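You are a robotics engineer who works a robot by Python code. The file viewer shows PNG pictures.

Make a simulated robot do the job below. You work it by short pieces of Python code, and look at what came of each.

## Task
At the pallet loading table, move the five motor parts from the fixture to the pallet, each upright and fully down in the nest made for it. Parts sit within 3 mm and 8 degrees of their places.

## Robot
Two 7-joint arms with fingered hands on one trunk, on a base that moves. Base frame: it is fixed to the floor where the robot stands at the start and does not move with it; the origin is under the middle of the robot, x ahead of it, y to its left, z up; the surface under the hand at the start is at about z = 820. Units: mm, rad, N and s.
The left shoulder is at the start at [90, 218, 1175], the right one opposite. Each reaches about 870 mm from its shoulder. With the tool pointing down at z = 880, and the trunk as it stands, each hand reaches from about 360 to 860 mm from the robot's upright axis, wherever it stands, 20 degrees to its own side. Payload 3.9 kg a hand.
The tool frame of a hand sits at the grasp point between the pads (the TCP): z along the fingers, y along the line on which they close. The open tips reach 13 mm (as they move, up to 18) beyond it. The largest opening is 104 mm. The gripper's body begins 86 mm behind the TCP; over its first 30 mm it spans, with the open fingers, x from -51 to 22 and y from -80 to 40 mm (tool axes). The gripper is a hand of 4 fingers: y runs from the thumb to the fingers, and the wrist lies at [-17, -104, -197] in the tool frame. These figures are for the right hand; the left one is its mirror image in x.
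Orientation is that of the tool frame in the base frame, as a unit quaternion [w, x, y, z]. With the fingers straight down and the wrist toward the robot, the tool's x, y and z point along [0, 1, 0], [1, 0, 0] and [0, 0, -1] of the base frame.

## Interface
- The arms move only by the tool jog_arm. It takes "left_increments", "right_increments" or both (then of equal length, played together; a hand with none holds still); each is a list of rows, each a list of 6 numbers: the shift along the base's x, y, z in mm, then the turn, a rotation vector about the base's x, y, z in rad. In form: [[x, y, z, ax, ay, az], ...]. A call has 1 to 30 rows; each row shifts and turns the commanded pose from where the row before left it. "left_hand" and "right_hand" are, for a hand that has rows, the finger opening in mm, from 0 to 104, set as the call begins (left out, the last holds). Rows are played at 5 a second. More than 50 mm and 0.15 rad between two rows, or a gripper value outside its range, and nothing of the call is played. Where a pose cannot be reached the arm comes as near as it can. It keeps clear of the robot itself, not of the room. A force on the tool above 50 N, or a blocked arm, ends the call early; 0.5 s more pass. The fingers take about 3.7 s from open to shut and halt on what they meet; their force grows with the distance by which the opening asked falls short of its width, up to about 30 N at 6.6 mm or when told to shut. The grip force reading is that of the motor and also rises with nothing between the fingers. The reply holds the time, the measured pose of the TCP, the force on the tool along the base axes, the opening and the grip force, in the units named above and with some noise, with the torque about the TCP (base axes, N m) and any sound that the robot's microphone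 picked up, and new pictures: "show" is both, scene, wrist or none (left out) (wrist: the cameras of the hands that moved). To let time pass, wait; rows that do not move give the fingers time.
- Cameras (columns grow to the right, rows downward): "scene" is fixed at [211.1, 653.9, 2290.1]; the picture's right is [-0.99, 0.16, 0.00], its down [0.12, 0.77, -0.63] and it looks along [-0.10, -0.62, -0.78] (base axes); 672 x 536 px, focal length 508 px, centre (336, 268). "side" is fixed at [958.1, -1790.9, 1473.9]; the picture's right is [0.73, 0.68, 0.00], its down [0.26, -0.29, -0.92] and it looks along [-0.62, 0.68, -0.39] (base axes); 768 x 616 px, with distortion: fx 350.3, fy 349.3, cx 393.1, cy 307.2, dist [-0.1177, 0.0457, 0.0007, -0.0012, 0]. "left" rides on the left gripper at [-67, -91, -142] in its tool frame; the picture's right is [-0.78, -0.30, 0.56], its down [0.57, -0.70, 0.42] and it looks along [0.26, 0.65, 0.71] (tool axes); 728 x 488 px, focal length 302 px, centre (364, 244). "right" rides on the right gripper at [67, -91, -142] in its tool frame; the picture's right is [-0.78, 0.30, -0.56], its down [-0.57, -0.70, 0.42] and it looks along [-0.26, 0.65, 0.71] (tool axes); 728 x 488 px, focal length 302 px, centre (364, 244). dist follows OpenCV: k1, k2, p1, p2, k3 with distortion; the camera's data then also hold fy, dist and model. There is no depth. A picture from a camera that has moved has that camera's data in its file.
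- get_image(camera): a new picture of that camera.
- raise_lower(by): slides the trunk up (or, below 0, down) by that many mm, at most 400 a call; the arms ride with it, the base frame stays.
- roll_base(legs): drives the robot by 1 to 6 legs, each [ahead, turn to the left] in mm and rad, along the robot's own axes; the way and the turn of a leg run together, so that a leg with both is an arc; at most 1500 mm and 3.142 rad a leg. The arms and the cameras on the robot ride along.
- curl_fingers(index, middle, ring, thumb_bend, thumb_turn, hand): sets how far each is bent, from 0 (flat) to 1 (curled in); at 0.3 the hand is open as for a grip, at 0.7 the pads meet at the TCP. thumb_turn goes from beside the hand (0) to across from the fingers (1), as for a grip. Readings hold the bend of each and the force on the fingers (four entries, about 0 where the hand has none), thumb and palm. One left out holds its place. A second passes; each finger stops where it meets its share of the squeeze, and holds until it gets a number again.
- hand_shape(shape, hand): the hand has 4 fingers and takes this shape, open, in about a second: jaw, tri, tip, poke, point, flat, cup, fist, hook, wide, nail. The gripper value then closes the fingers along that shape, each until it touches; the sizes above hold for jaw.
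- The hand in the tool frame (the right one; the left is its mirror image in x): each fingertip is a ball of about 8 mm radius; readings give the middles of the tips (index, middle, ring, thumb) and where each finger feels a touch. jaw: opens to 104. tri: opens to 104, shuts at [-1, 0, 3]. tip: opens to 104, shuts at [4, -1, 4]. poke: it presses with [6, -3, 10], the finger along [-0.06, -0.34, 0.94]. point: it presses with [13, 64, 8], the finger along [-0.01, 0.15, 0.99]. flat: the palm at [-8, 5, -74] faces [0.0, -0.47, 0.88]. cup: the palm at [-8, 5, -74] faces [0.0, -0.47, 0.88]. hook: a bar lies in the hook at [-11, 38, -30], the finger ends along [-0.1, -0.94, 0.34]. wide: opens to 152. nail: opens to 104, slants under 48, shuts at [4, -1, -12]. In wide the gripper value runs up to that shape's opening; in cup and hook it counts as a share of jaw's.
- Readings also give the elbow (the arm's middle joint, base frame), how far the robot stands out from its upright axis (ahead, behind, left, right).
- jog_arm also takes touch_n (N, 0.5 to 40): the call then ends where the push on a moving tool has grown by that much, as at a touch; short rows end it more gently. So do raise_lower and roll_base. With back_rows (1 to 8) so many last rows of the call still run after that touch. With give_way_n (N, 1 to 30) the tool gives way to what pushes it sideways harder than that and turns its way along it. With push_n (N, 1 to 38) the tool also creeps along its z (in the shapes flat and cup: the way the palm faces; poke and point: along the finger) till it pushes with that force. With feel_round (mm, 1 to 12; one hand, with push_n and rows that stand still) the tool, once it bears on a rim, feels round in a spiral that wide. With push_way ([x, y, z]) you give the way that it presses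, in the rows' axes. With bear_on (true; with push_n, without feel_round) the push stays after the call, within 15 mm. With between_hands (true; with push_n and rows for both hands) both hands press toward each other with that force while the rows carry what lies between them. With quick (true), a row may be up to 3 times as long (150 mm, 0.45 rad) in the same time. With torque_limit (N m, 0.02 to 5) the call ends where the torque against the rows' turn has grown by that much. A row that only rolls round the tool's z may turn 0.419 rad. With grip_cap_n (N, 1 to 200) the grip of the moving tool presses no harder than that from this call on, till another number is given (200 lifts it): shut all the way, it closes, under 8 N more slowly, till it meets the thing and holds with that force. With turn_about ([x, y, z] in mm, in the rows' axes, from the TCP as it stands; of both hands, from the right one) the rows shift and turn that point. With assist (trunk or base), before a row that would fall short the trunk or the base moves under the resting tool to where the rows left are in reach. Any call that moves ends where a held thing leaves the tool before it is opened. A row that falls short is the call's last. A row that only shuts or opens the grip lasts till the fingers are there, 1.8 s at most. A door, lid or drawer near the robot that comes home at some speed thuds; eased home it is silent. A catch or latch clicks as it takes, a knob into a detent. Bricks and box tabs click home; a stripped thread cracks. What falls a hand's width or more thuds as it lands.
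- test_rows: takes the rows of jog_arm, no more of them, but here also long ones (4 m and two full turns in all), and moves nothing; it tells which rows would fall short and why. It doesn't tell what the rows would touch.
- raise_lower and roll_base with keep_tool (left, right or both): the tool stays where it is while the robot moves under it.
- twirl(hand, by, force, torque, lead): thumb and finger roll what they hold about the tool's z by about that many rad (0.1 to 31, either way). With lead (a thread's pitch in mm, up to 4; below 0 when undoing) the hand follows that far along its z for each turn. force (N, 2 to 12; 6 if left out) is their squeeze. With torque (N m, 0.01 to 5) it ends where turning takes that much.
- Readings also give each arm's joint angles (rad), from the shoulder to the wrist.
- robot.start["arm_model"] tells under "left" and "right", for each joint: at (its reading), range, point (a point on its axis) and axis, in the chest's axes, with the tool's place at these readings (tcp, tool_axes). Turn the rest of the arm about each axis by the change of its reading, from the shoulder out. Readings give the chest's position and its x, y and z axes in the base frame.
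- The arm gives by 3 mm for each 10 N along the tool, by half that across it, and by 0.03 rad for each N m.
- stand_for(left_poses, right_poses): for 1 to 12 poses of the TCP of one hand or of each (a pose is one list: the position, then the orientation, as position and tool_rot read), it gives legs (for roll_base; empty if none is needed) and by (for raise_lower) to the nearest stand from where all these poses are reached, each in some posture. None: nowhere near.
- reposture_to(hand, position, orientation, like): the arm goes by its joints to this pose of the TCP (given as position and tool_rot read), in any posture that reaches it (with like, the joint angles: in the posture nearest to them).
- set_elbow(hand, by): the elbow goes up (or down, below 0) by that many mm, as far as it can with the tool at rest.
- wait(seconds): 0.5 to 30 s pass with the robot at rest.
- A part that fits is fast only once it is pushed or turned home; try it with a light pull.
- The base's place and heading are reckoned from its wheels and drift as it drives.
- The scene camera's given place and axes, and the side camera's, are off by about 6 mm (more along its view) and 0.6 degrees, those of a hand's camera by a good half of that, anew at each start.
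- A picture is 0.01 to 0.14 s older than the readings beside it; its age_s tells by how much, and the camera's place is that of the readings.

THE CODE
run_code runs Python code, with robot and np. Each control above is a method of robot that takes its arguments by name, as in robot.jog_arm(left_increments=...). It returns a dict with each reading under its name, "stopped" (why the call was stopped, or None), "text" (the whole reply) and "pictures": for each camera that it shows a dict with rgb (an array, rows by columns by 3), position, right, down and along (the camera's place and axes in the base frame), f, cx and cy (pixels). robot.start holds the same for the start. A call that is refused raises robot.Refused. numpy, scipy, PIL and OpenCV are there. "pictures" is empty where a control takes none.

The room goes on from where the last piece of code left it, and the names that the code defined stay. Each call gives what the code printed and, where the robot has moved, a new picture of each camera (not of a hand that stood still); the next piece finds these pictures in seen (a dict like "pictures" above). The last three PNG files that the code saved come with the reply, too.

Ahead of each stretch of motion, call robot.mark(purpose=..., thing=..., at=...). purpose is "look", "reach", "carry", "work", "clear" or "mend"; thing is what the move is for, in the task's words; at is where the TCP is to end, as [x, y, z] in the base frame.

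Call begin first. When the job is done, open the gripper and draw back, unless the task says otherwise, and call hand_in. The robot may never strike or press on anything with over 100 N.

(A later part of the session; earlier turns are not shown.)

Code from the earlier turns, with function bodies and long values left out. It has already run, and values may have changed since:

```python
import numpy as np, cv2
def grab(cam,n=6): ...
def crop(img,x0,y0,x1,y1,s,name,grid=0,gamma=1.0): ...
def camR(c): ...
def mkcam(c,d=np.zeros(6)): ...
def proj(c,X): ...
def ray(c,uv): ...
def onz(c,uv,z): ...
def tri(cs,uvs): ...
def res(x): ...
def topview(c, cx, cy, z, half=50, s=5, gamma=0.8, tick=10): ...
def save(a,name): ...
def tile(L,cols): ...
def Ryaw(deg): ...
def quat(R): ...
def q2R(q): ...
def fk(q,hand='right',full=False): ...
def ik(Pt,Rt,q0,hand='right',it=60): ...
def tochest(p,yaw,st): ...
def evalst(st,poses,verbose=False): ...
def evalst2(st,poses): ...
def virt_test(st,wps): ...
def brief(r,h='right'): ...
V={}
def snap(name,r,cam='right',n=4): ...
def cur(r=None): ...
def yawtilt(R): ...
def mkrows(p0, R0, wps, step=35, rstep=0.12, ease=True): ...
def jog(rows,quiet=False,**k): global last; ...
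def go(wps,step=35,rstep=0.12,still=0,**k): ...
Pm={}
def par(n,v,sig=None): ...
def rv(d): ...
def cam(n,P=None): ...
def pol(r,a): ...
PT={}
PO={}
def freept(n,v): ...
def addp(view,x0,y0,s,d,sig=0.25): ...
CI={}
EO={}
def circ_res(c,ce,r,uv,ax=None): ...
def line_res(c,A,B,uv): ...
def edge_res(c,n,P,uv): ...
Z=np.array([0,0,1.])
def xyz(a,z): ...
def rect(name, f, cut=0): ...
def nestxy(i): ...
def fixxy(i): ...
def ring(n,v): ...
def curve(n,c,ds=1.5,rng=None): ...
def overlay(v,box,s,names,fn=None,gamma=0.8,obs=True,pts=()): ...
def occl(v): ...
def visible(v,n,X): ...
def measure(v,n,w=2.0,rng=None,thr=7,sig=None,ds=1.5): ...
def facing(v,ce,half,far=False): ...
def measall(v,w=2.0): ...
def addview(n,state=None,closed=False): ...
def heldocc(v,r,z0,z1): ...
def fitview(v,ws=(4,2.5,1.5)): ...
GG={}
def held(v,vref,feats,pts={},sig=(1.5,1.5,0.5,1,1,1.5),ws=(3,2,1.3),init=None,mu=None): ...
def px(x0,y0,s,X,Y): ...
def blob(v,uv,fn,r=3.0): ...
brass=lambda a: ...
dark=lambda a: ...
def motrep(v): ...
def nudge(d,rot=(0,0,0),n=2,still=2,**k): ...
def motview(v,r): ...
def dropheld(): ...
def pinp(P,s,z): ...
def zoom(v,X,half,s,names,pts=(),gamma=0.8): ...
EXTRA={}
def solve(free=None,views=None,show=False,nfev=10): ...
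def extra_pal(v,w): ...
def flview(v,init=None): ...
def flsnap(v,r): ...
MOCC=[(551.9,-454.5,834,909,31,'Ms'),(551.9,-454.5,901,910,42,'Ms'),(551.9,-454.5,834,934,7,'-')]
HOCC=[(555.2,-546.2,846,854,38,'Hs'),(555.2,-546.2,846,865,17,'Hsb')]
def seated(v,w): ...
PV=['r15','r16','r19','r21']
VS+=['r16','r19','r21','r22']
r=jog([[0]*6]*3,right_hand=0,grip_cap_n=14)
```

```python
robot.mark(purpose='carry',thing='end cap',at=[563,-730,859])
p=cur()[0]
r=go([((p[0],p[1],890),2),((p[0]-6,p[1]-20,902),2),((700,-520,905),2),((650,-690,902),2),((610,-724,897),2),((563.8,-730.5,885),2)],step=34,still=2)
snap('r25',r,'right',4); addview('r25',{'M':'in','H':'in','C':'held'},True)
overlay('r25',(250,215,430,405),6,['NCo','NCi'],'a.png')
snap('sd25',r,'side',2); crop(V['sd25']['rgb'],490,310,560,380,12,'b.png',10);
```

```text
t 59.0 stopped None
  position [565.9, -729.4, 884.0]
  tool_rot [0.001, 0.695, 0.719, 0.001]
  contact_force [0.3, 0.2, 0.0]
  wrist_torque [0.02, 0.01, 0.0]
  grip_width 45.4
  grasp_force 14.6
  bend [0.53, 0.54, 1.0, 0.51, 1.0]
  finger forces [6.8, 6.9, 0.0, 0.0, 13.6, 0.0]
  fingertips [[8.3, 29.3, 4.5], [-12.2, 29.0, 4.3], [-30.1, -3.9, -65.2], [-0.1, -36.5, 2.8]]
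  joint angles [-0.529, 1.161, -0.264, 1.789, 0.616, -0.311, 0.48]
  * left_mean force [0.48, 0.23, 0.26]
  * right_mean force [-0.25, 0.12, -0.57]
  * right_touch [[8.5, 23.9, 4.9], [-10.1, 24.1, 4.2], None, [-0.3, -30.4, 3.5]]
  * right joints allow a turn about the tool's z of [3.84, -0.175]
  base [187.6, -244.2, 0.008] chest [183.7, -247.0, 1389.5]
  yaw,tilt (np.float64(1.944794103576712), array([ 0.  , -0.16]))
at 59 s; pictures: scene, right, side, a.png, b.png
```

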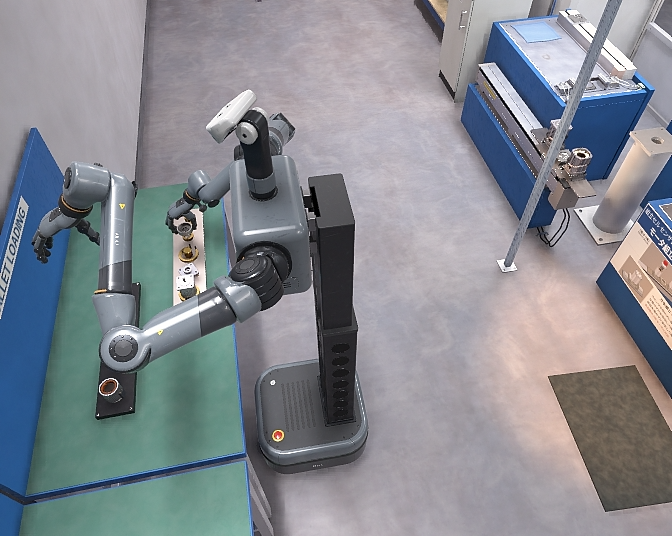

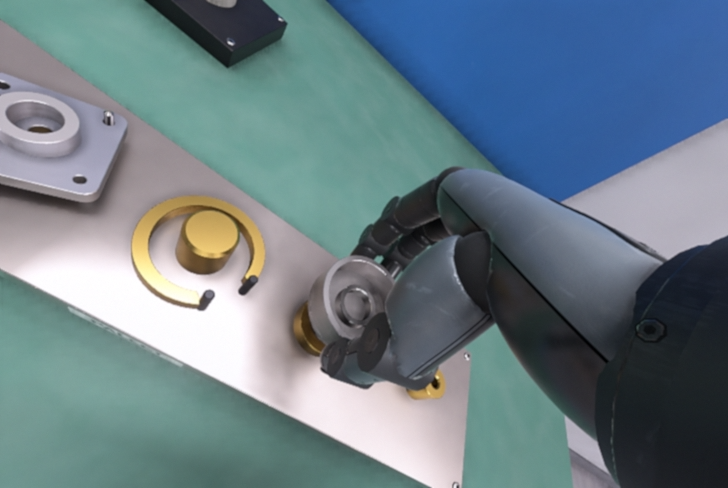

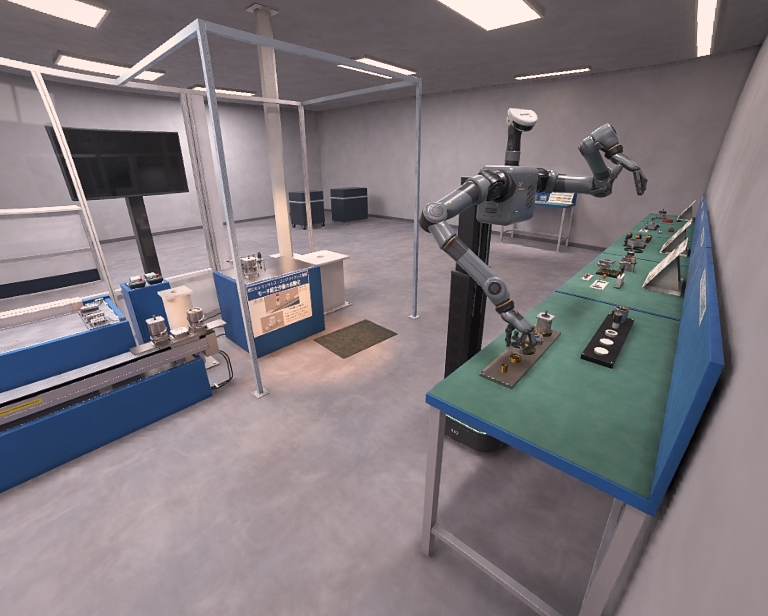

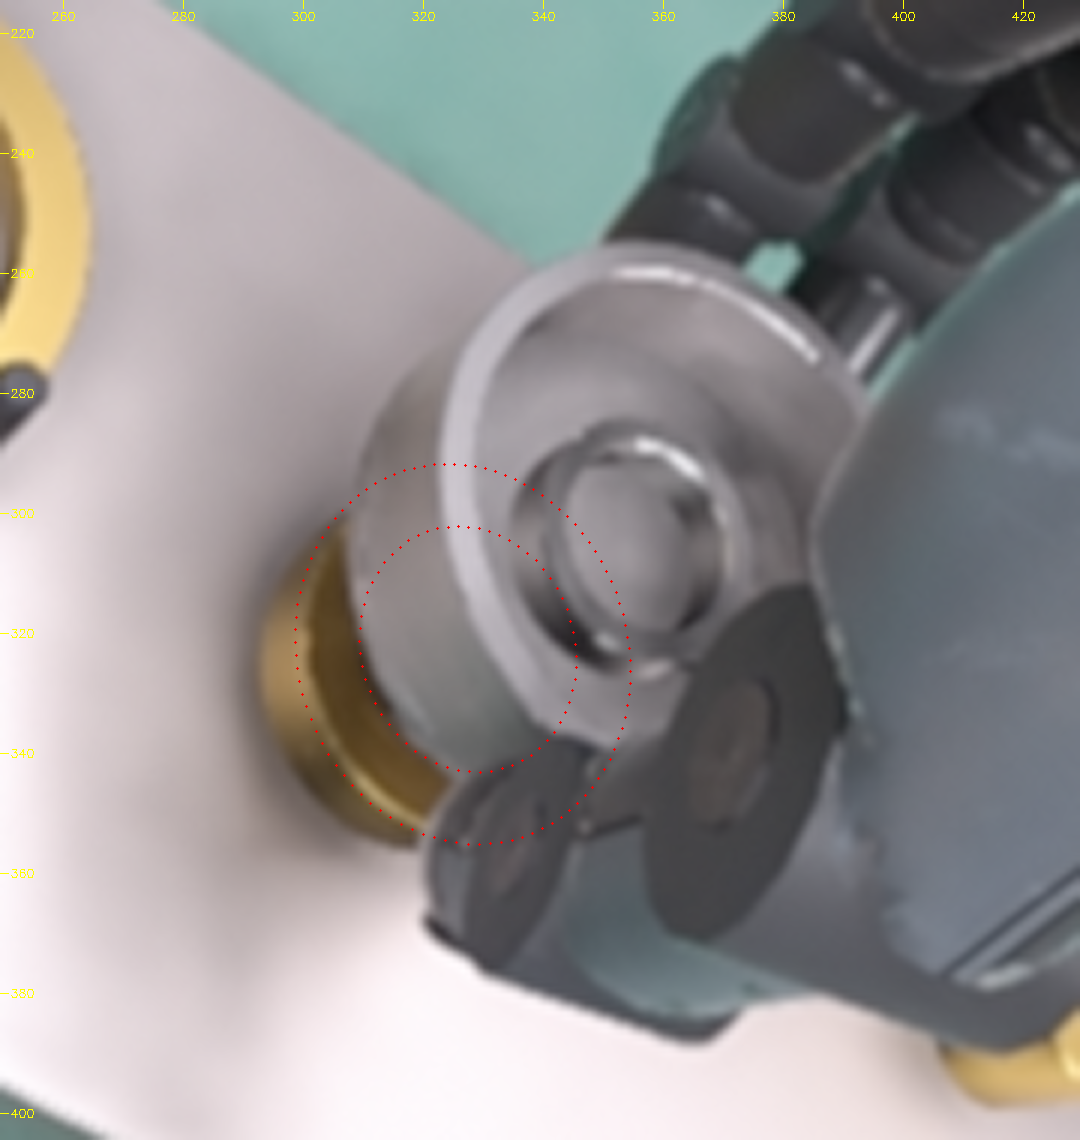

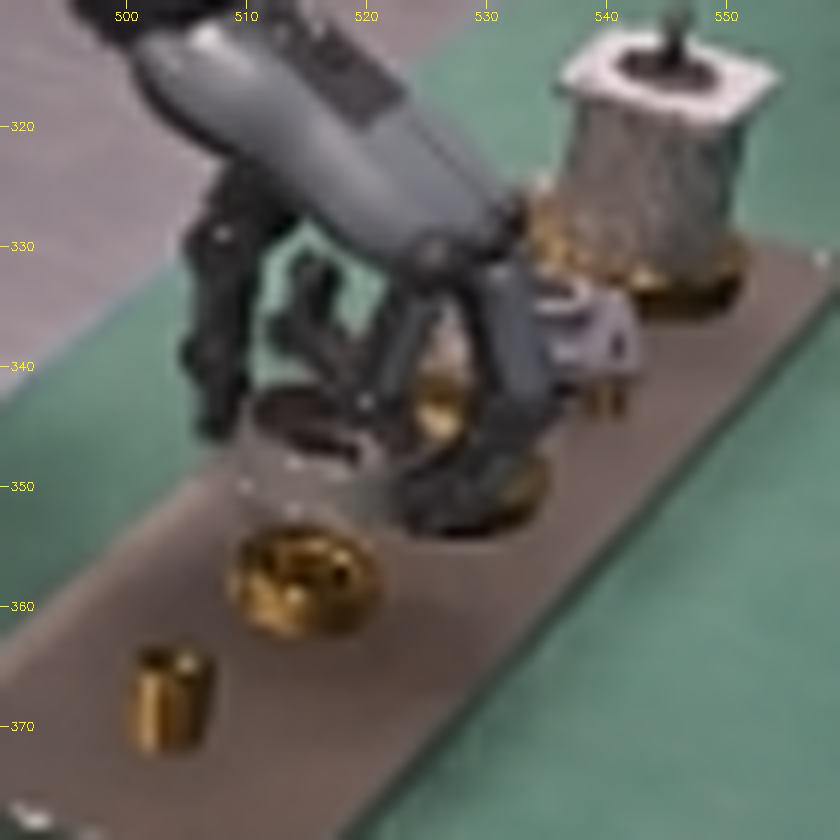

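```python
par('Cb',[-19,28],[3,0.2]); CI['Cb']=lambda P:(P['C'][:3]+Z*P['Cb'][0],P['Cb'][1])
CI['NCob']=lambda P:(xyz(P['NC'],P['Pp'][0]),P['NC'][4]); CI['NSob']=lambda P:(xyz(P['NS'],P['Pp'][0]),P['NS'][4]); CI['NRob']=lambda P:(xyz(P['NR'],P['Pp'][0]),P['NR'][4])
fitview('r23'); VS+=['r23']
freept('skA',[548,-672,862]); freept('skB',[531,-660,862])
addp('r1',0,230,4,dict(skA=(826,648),skB=(725,707)),0.5); addp('r8',340,370,5,dict(skA=(716,392),skB=(659,488)),0.5)
def palfit(v,occ):
    V[v]['occ']=MOCC+HOCC+occ
    for w in(4,2.5,1.5):
        measall(v,w); extra_pal(v,w); seated(v,w)
        for n in['NC','NS','NR']:
            if V[v]['state'].get(n[1])!='in' or n!='NC': measure(v,n+'ob',w,rng=facing(v,Pm[n][:3],60))
        solve(['v_'+v],[v])
    print(v,Pm['v_'+v])
def capocc(v):
    q=V[v]['tp']+V[v]['tR']@[0,-2.3,0]; return [(q[0],q[1],q[2]-13,q[2]+8,30,'g')]
palfit('r25',capocc('r25')); VS+=['r25']
for w in(3,1.5):
    for v in['r12','r13','r22','r23']: measure(v,'Cb',w,rng=facing(v,Pm['C'][:3],60))
    solve()
solve(show=['C','Cb','NC','NS','NR','Hs','skA','skB','v_r23','v_r25'],nfev=2)
CF={'Ci':None,'Co':None,'Cb':[(90,200)]}
def capview(v,init):
    nm=held(v,'r23',CF,sig=(2,2,0.4,1.5,1.5,0.1),init=init); G=GG[v][0]
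    b=G(Pm,Pm['C'][:3]-Z*25); print('top',G(Pm,Pm['C'][:3]),'boss err',b[:2]-Pm['NC'][:2])
    overlay(v,(270,225,420,375),7,nm+['NCo','NCob'],'a.png')
capview('r25',[-2,0,0,0,0,0])
overlay('r25',(0,60,280,320),5,['NSi','NSo','NSob','NPo','Hsbi','Hsbo','pal0','pal2']+['Hse%d'%k for k in range(4)],'b.png',pts=['skA','skB']);
```

```text
r23 [ 0.11 -1.08  0.7   0.01  0.08 -0.09]
r25 [-0.13 -0.34 -1.64 -0.04  0.13  0.07]
C [ 775.84 -290.82  871.56   24.2    28.2 ] +- [0.25 0.25 1.02 0.03 0.03]
Cb [-18.13  28.05] +- [0.24 0.09]
NC [ 561.81 -730.67  845.95   13.58   21.04] +- [0.34 0.35 1.02 0.06 0.05]
NS [ 558.79 -638.58  844.13   28.35   35.86] +- [0.29 0.3  1.02 0.04 0.04]
NR [ 565.02 -822.65  856.05    4.14   10.95] +- [0.39 0.41 1.02 0.07 0.05]
Hs [ 555.1  -546.48  854.61   26.55] +- [0.27 0.27 1.02 0.11]
skA [ 551.27 -671.45  857.82] +- [0.46 0.65 1.3 ]
skB [ 530.47 -658.19  857.48] +- [0.42 0.6  1.27]
v_r23 [ 0.1  -0.84  0.49  0.01  0.04 -0.1 ] +- [0.24 0.23 0.22 0.04 0.04 0.03]
v_r25 [ 0.4  -0.46 -1.76 -0.    0.03  0.03] +- [0.25 0.23 0.21 0.03 0.04 0.02]
g_r25 [-2.28 -0.15 -0.07  0.73 -0.34  0.  ] +- [0.23 0.1  0.36 0.35 0.37 0.1 ] tilt(deg about x,y) [ 0.95 -0.46] turned -0.12
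top [ 562.58 -729.15  893.33] boss err [0.97 1.94]
at 59 s; pictures: a.png, b.png
```

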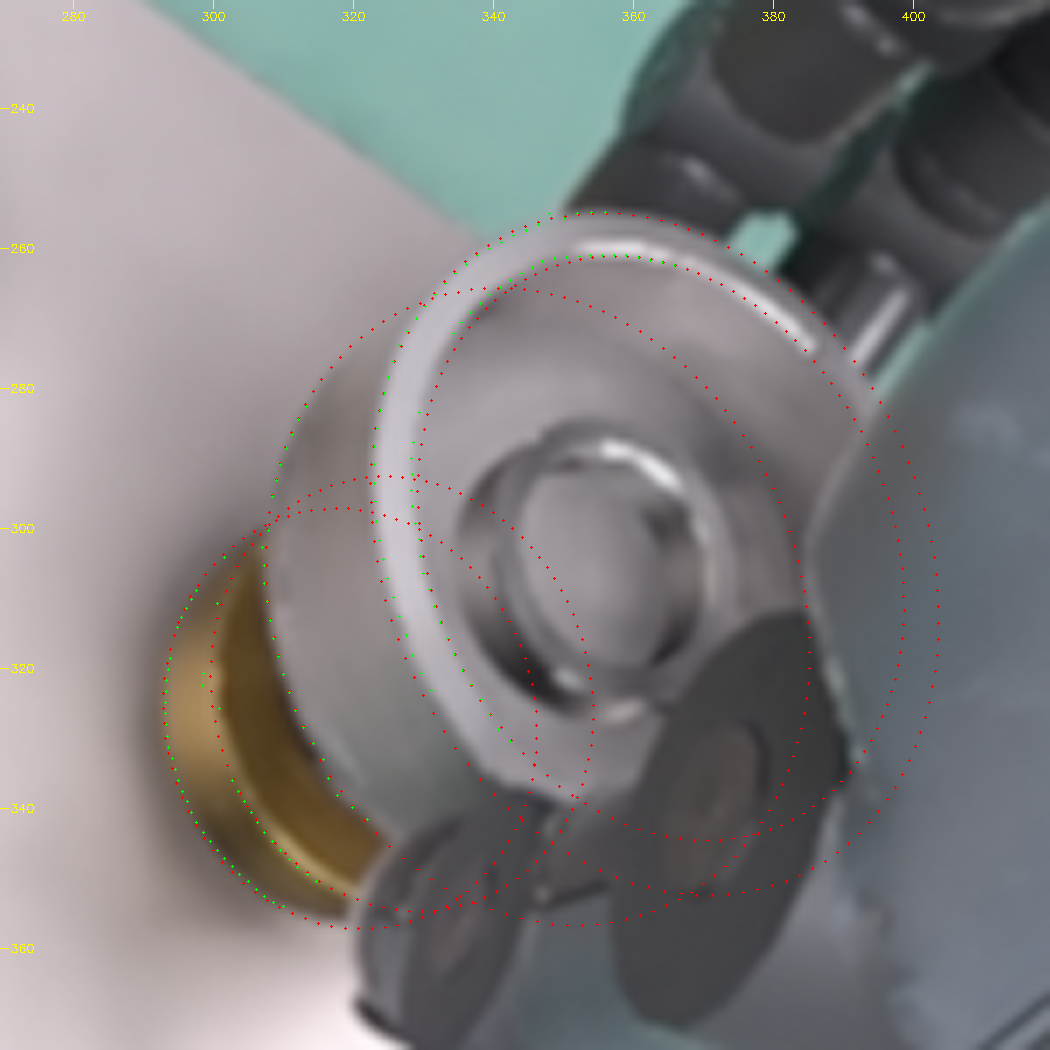

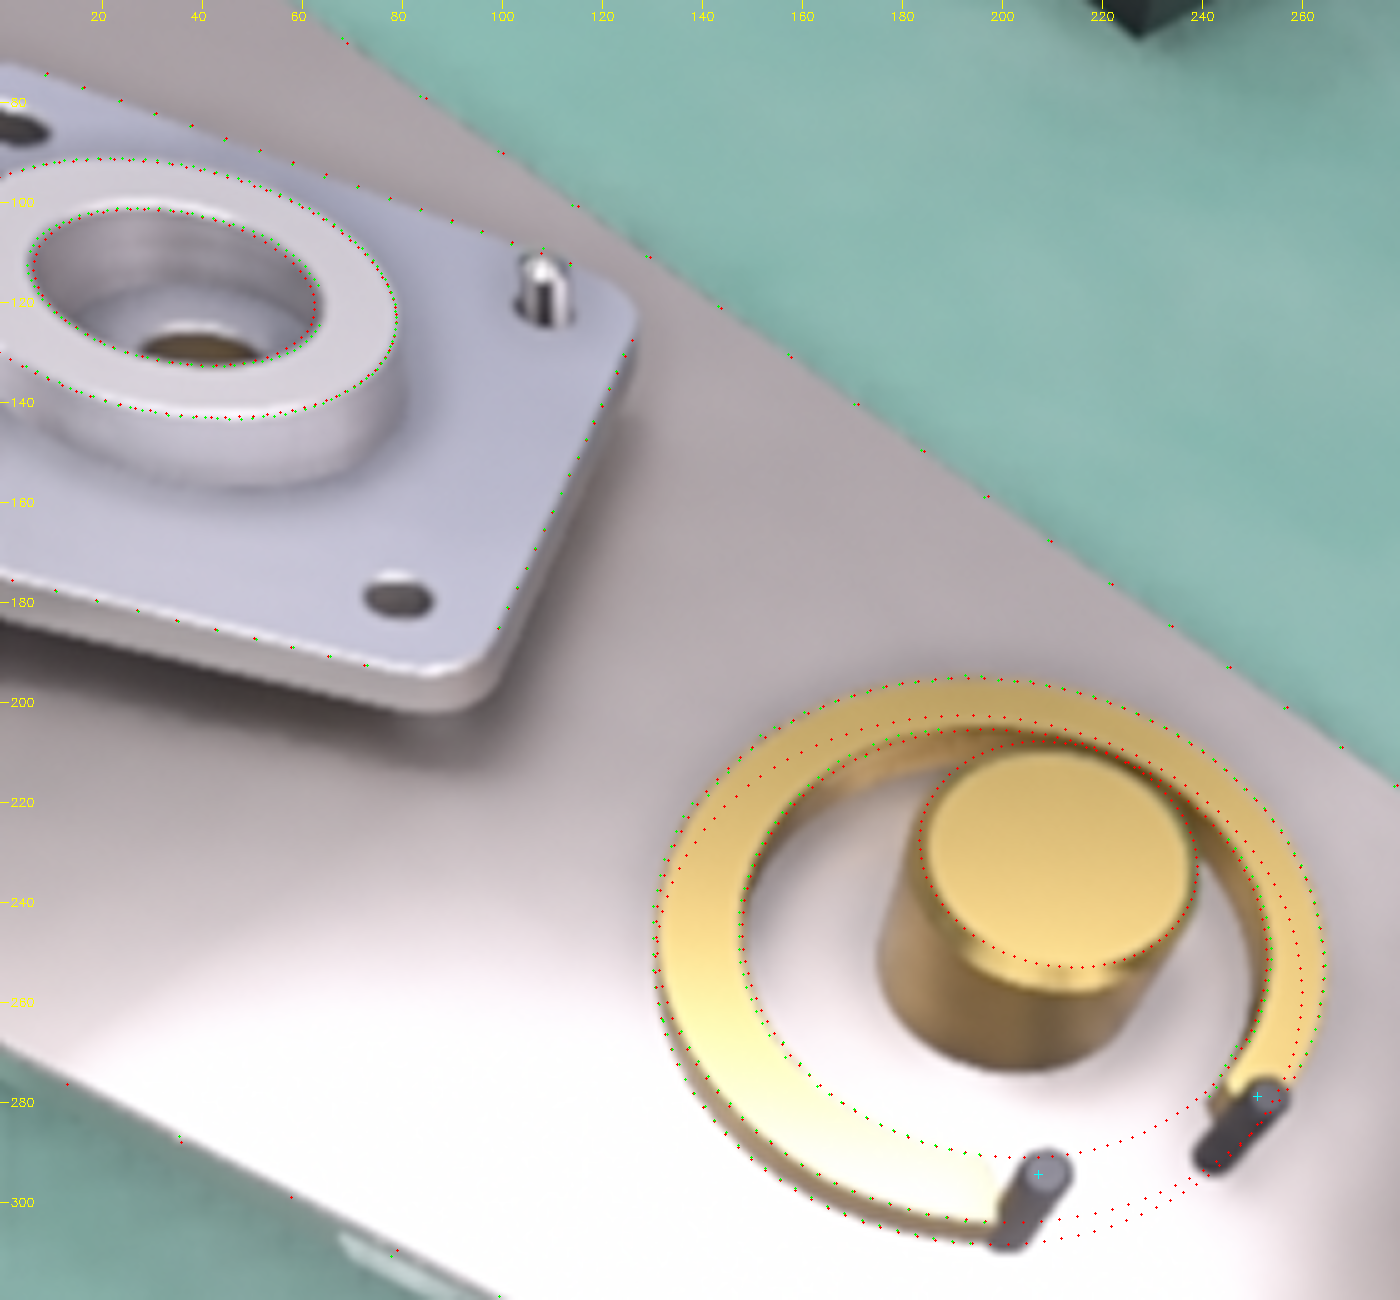

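```python
addp('r25',0,60,5,dict(skA=(1266,1097),skB=(1046,1172)),0.3)
def capsnap(v,r):
    snap(v,r,'right',3); addview(v,{'M':'in','H':'in','C':'held'},True); palfit(v,capocc(v)); capview(v,Pm['g_r25'])
r=nudge([-0.4,-1.8,-12.5],[-0.4,0.2,0]); capsnap('r26',r)
```

```text
t 59.8 stopped None
  position [565.2, -729.4, 873.7]
  tool_rot [0.001, 0.695, 0.719, 0.0]
  contact_force [-1.0, -0.6, -0.9]
  wrist_torque [-0.04, -0.02, 0.0]
  grip_width 45.4
  grasp_force 13.9
  bend [0.54, 0.54, 1.0, 0.51, 1.0]
  finger forces [6.5, 7.5, 0.1, 0.0, 14.1, 0.0]
  fingertips [[8.3, 29.3, 4.5], [-12.2, 29.0, 4.3], [-30.1, -3.9, -65.2], [-0.7, -36.1, 3.4]]
  joint angles [-0.496, 1.138, -0.297, 1.745, 0.616, -0.295, 0.461]
  * left_mean force [0.06, -0.01, 0.13]
  * right_mean force [-0.29, 0.14, -0.7]
  * right_touch [[7.3, 24.1, 4.0], [-9.7, 24.5, 4.4], None, [-1.2, -30.4, 2.8]]
  * right joints allow a turn about the tool's z of [3.665, -0.175]
  base [187.6, -244.2, 0.008] chest [183.2, -246.9, 1389.5]
  yaw,tilt (np.float64(1.9448474782573337), array([-0.08, -0.08]))
r26 [-0.28  0.82  0.6  -0.01  0.    0.09]
g_r26 [-2.03 -0.42 -0.22 -0.03  0.62 -0.  ] +- [0.23 0.09 0.36 0.36 0.4  0.1 ] tilt(deg about x,y) [0.13 0.57] turned -0.14
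top [ 562.88 -730.3   879.66] boss err [0.83 0.42]
at 60 s; pictures: scene, right, side, a.png
```

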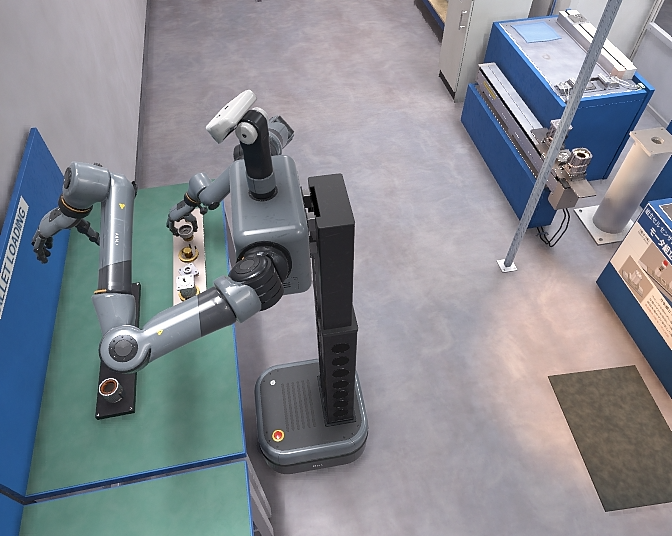

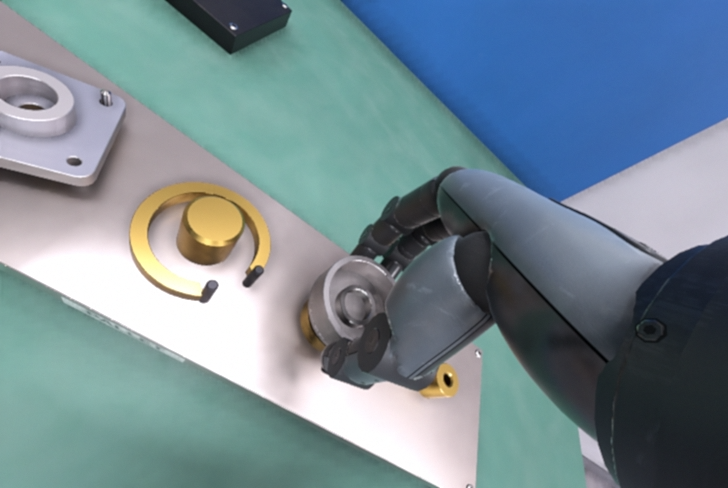

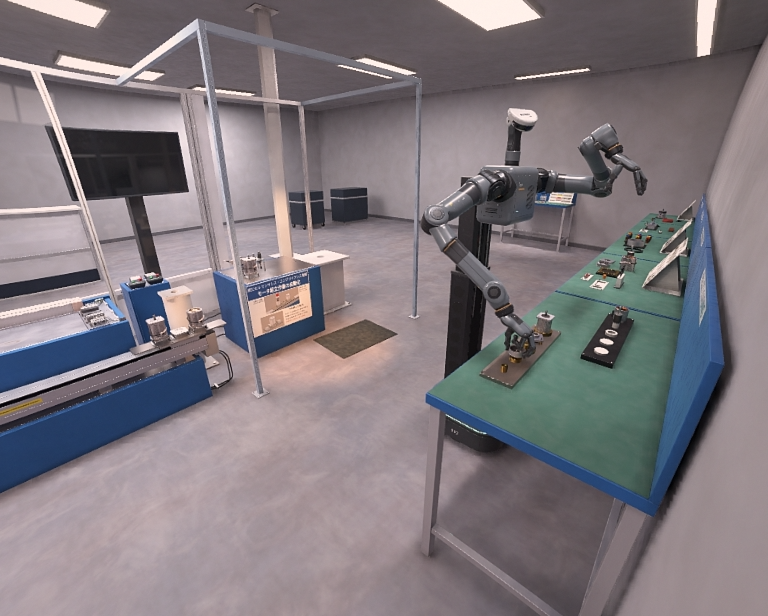

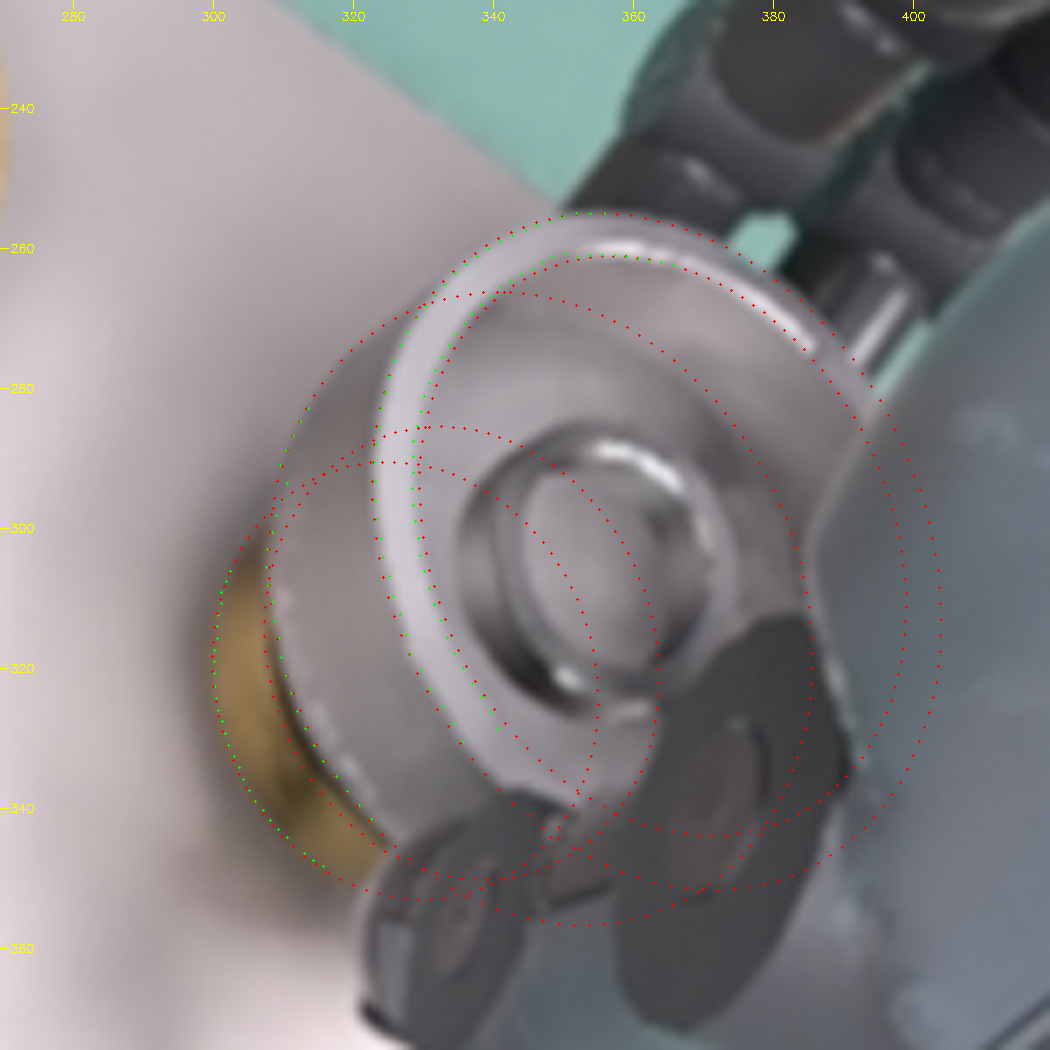

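```python
rows=[[-0.3,-0.6,-1.5,0,0,0]]+[[0,0,-2,0,0,0]]*8
r=jog(rows,touch_n=5); capsnap('r27',r)
```

```text
t 61.7 stopped stopped in row 7 (right hand): the force on the tool changed by as much as was asked; the commanded pose now lies on the row's line, as far along as the tool got
  position [566.6, -732.1, 865.0]
  tool_rot [0.001, 0.695, 0.719, 0.0]
  contact_force [0.1, 0.9, 0.2]
  wrist_torque [-0.02, 0.02, 0.0]
  grip_width 46.1
  grasp_force 14.3
  bend [0.54, 0.55, 1.0, 0.5, 0.99]
  finger forces [7.2, 6.9, 0.1, 0.1, 14.3, 0.0]
  fingertips [[8.3, 27.9, 4.3], [-10.1, 28.2, 4.4], [-30.1, -3.9, -65.2], [1.5, -37.6, 3.4]]
  joint angles [-0.476, 1.131, -0.318, 1.717, 0.625, -0.283, 0.45]
  * right_touch [[8.4, 23.5, 3.6], [-9.5, 23.5, 3.1], None, [0.2, -30.5, 3.3]]
  * right joints allow a turn about the tool's z of [3.665, -0.175]
  * stopped in row 7 (right hand) the force on the tool changed by as much as was asked; the commanded pose now lies on the row's line, as far along as the tool got
  base [187.5, -244.2, 0.008] chest [182.9, -245.0, 1389.7]
  yaw,tilt (np.float64(1.9448474782573337), array([-0.08, -0.08]))
r27 [ 0.67  0.46 -1.11  0.01 -0.01  0.12]
g_r27 [-2.66  0.02 -0.08 -2.01 -0.85 -0.  ] +- [0.22 0.09 0.35 0.36 0.42 0.1 ] tilt(deg about x,y) [-1.81 -0.88] turned -0.12
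top [ 562.42 -731.77  873.29] boss err [ 1.   -1.89]
at 62 s; pictures: scene, right, side, a.png
```

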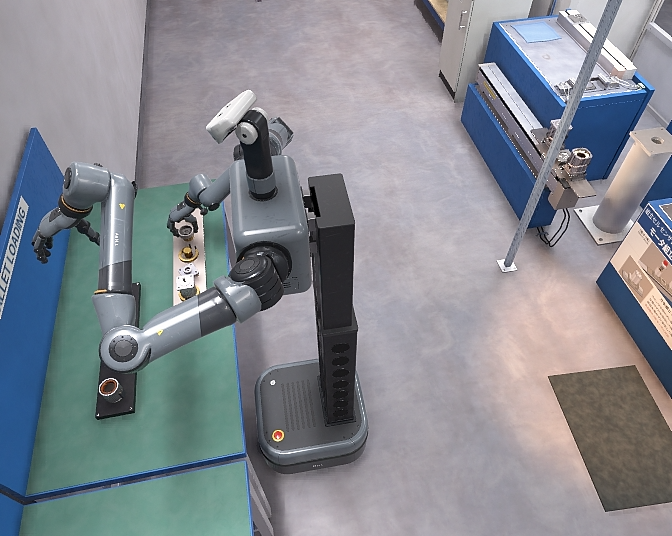

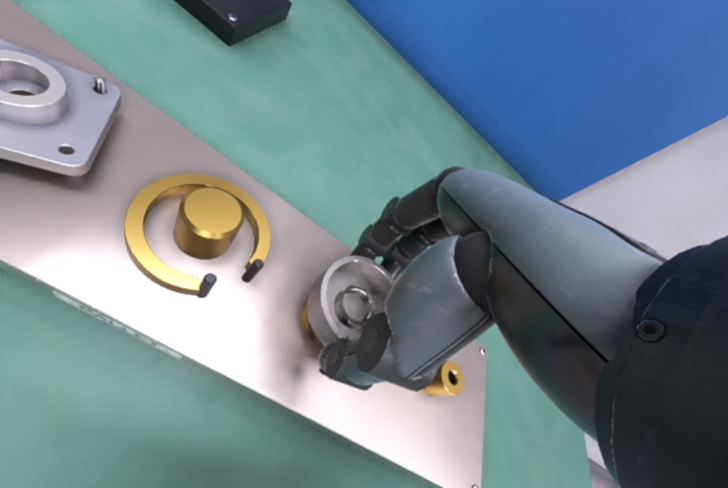

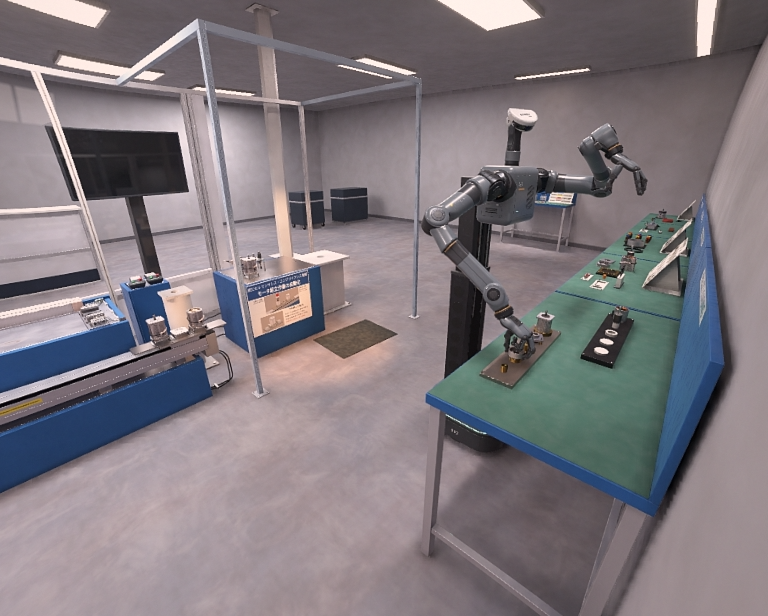

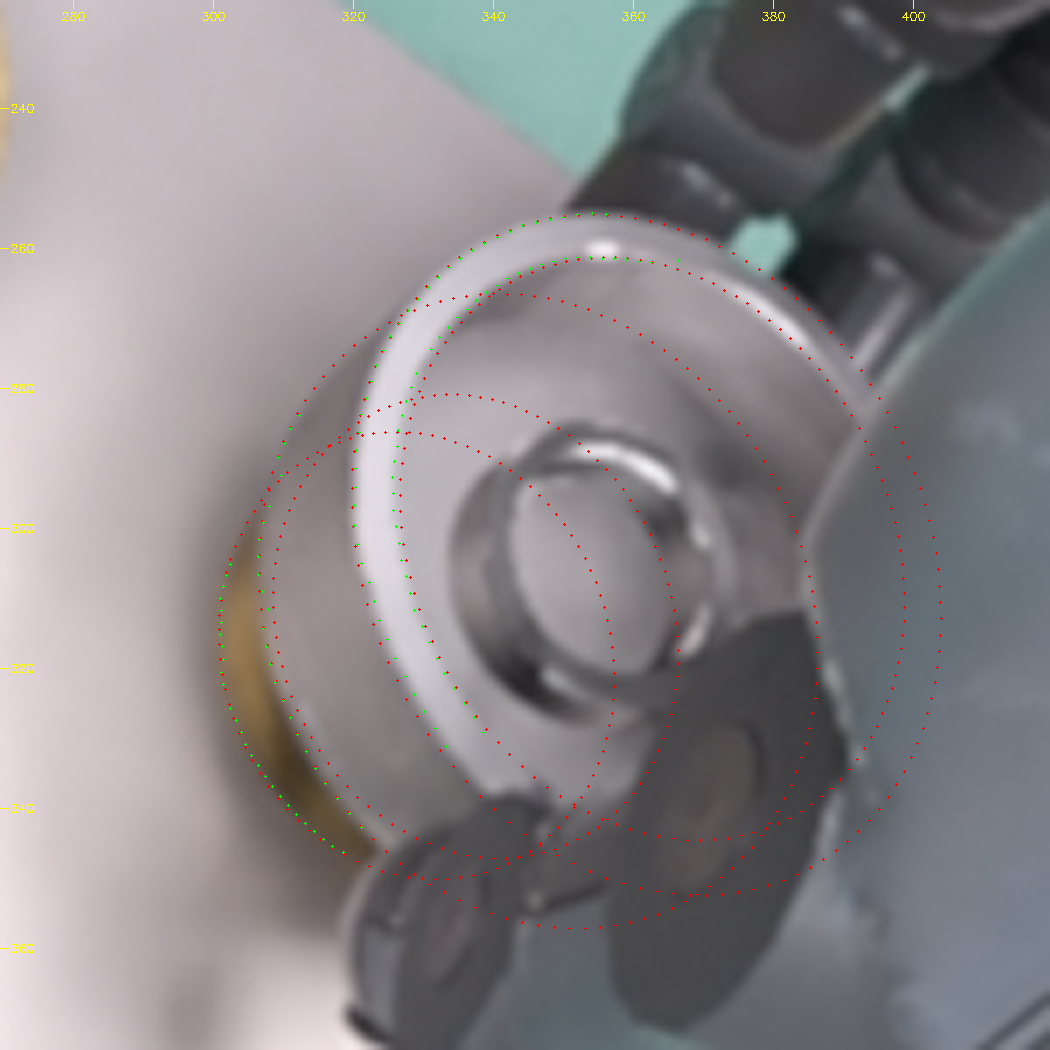

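```python
r=nudge([-0.6,1.2,0.3],[1.2,0.4,0],n=1,still=2); capsnap('r28',r)
```

```text
t 62.5 stopped None
  position [564.6, -731.2, 865.1]
  tool_rot [-0.01, 0.694, 0.72, 0.004]
  contact_force [0.6, 0.9, -0.5]
  wrist_torque [-0.03, 0.01, 0.02]
  grip_width 45.5
  grasp_force 14.1
  bend [0.54, 0.54, 1.0, 0.51, 1.0]
  finger forces [7.6, 7.2, 0.0, 0.0, 14.4, 0.0]
  fingertips [[8.6, 28.7, 4.0], [-10.8, 29.1, 4.1], [-30.1, -3.9, -65.2], [-1.2, -36.8, 2.7]]
  joint angles [-0.466, 1.162, -0.34, 1.719, 0.672, -0.271, 0.449]
  * left_mean force [0.47, 0.17, 0.18]
  * right_mean force [0.0, 0.39, -0.45]
  * right_touch [[8.6, 22.9, 3.5], [-10.1, 23.4, 3.8], None, [-1.1, -30.7, 3.0]]
  * right joints allow a turn about the tool's z of [3.665, -0.175]
  base [187.6, -244.2, 0.01] chest [183.2, -245.2, 1389.8]
  yaw,tilt (np.float64(2.111461482874548), array([1.13, 0.51]))
r28 [ 0.31 -0.19 -0.71 -0.09  0.08  0.18]
g_r28 [-2.15 -0.73 -0.1  -1.06 -1.22 -0.  ] +- [0.22 0.09 0.35 0.35 0.39 0.1 ] tilt(deg about x,y) [ 0.23 -0.65] turned -0.17
top [ 561.66 -732.16  873.36] boss err [ 0.14 -1.4 ]
at 63 s; pictures: scene, side, a.png
```

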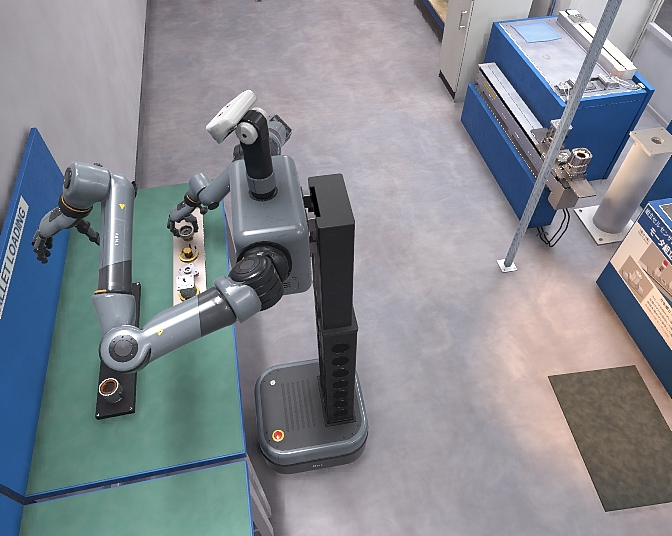

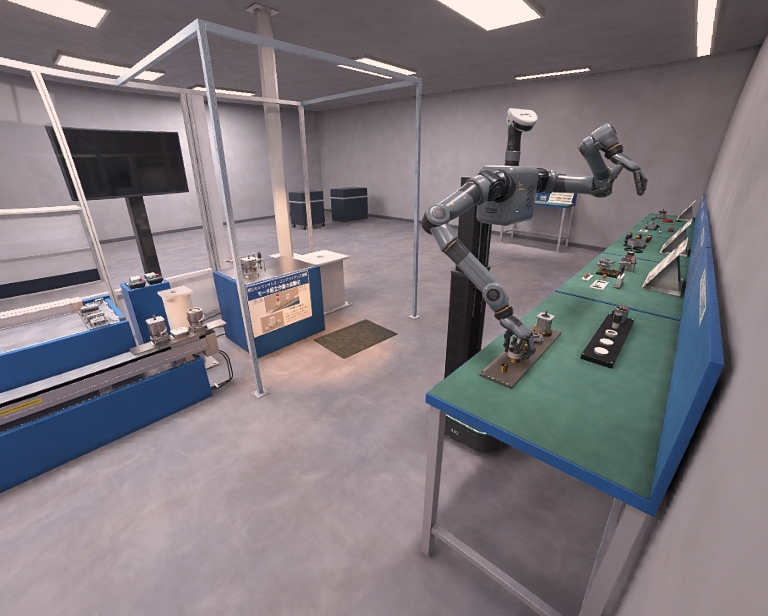

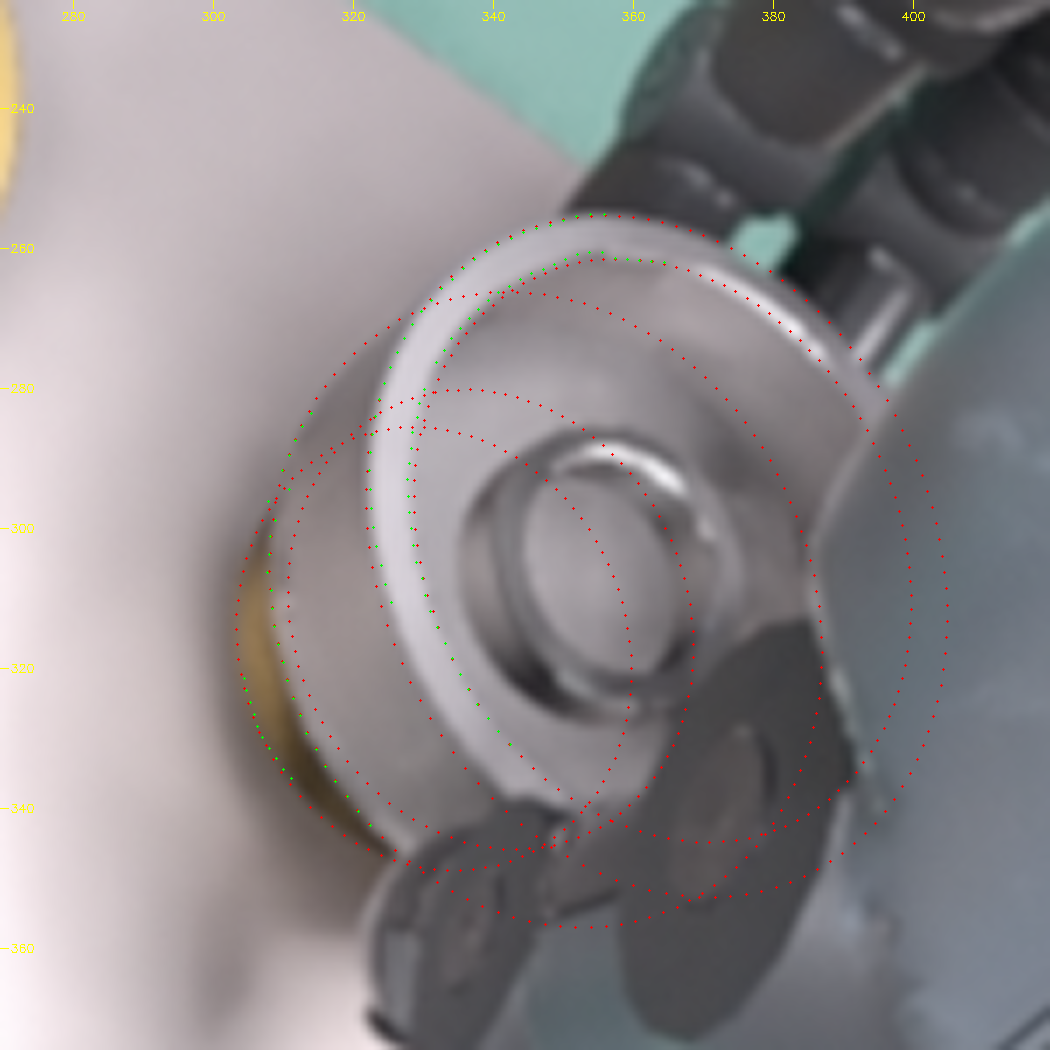

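```python
rows=[[0.2,1.3,0,0,0,0],[0,0,-0.5,0,0,0]]+[[0,0,-1.5,0,0,0]]*7
r=jog(rows,touch_n=4); capsnap('r29',r)
```

```text
t 65.0 stopped stopped in row 9 (right hand): the force on the tool changed by as much as was asked; the commanded pose now lies on the row's line, as far along as the tool got
  position [564.5, -731.7, 857.4]
  tool_rot [-0.01, 0.694, 0.72, 0.004]
  contact_force [-0.4, 0.2, 0.9]
  wrist_torque [-0.01, -0.01, 0.02]
  grip_width 45.5
  grasp_force 13.8
  bend [0.54, 0.54, 1.0, 0.51, 1.0]
  finger forces [7.4, 6.5, 0.0, 0.1, 13.8, 0.0]
  fingertips [[8.6, 28.7, 4.0], [-11.1, 28.2, 3.7], [-30.1, -3.9, -65.2], [0.7, -37.2, 2.7]]
  joint angles [-0.447, 1.143, -0.36, 1.693, 0.668, -0.264, 0.438]
  * right_touch [[8.0, 23.2, 4.0], [-9.7, 23.0, 5.0], None, [-0.5, -30.5, 3.5]]
  * right joints allow a turn about the tool's z of [3.665, -0.175]
  * stopped in row 9 (right hand) the force on the tool changed by as much as was asked; the commanded pose now lies on the row's line, as far along as the tool got
  base [187.6, -244.2, 0.008] chest [182.9, -245.1, 1389.8]
  yaw,tilt (np.float64(2.111461482874548), array([1.13, 0.51]))
r29 [-0.03 -0.39 -0.9  -0.05  0.02  0.15]
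g_r29 [-2.34 -0.29 -0.15 -0.56 -0.45  0.  ] +- [0.22 0.09 0.35 0.35 0.39 0.1 ] tilt(deg about x,y) [0.82 0.08] turned -0.12
top [ 561.95 -731.56  865.49] boss err [ 0.11 -0.54]
at 65 s; pictures: scene, right, side, a.png
```

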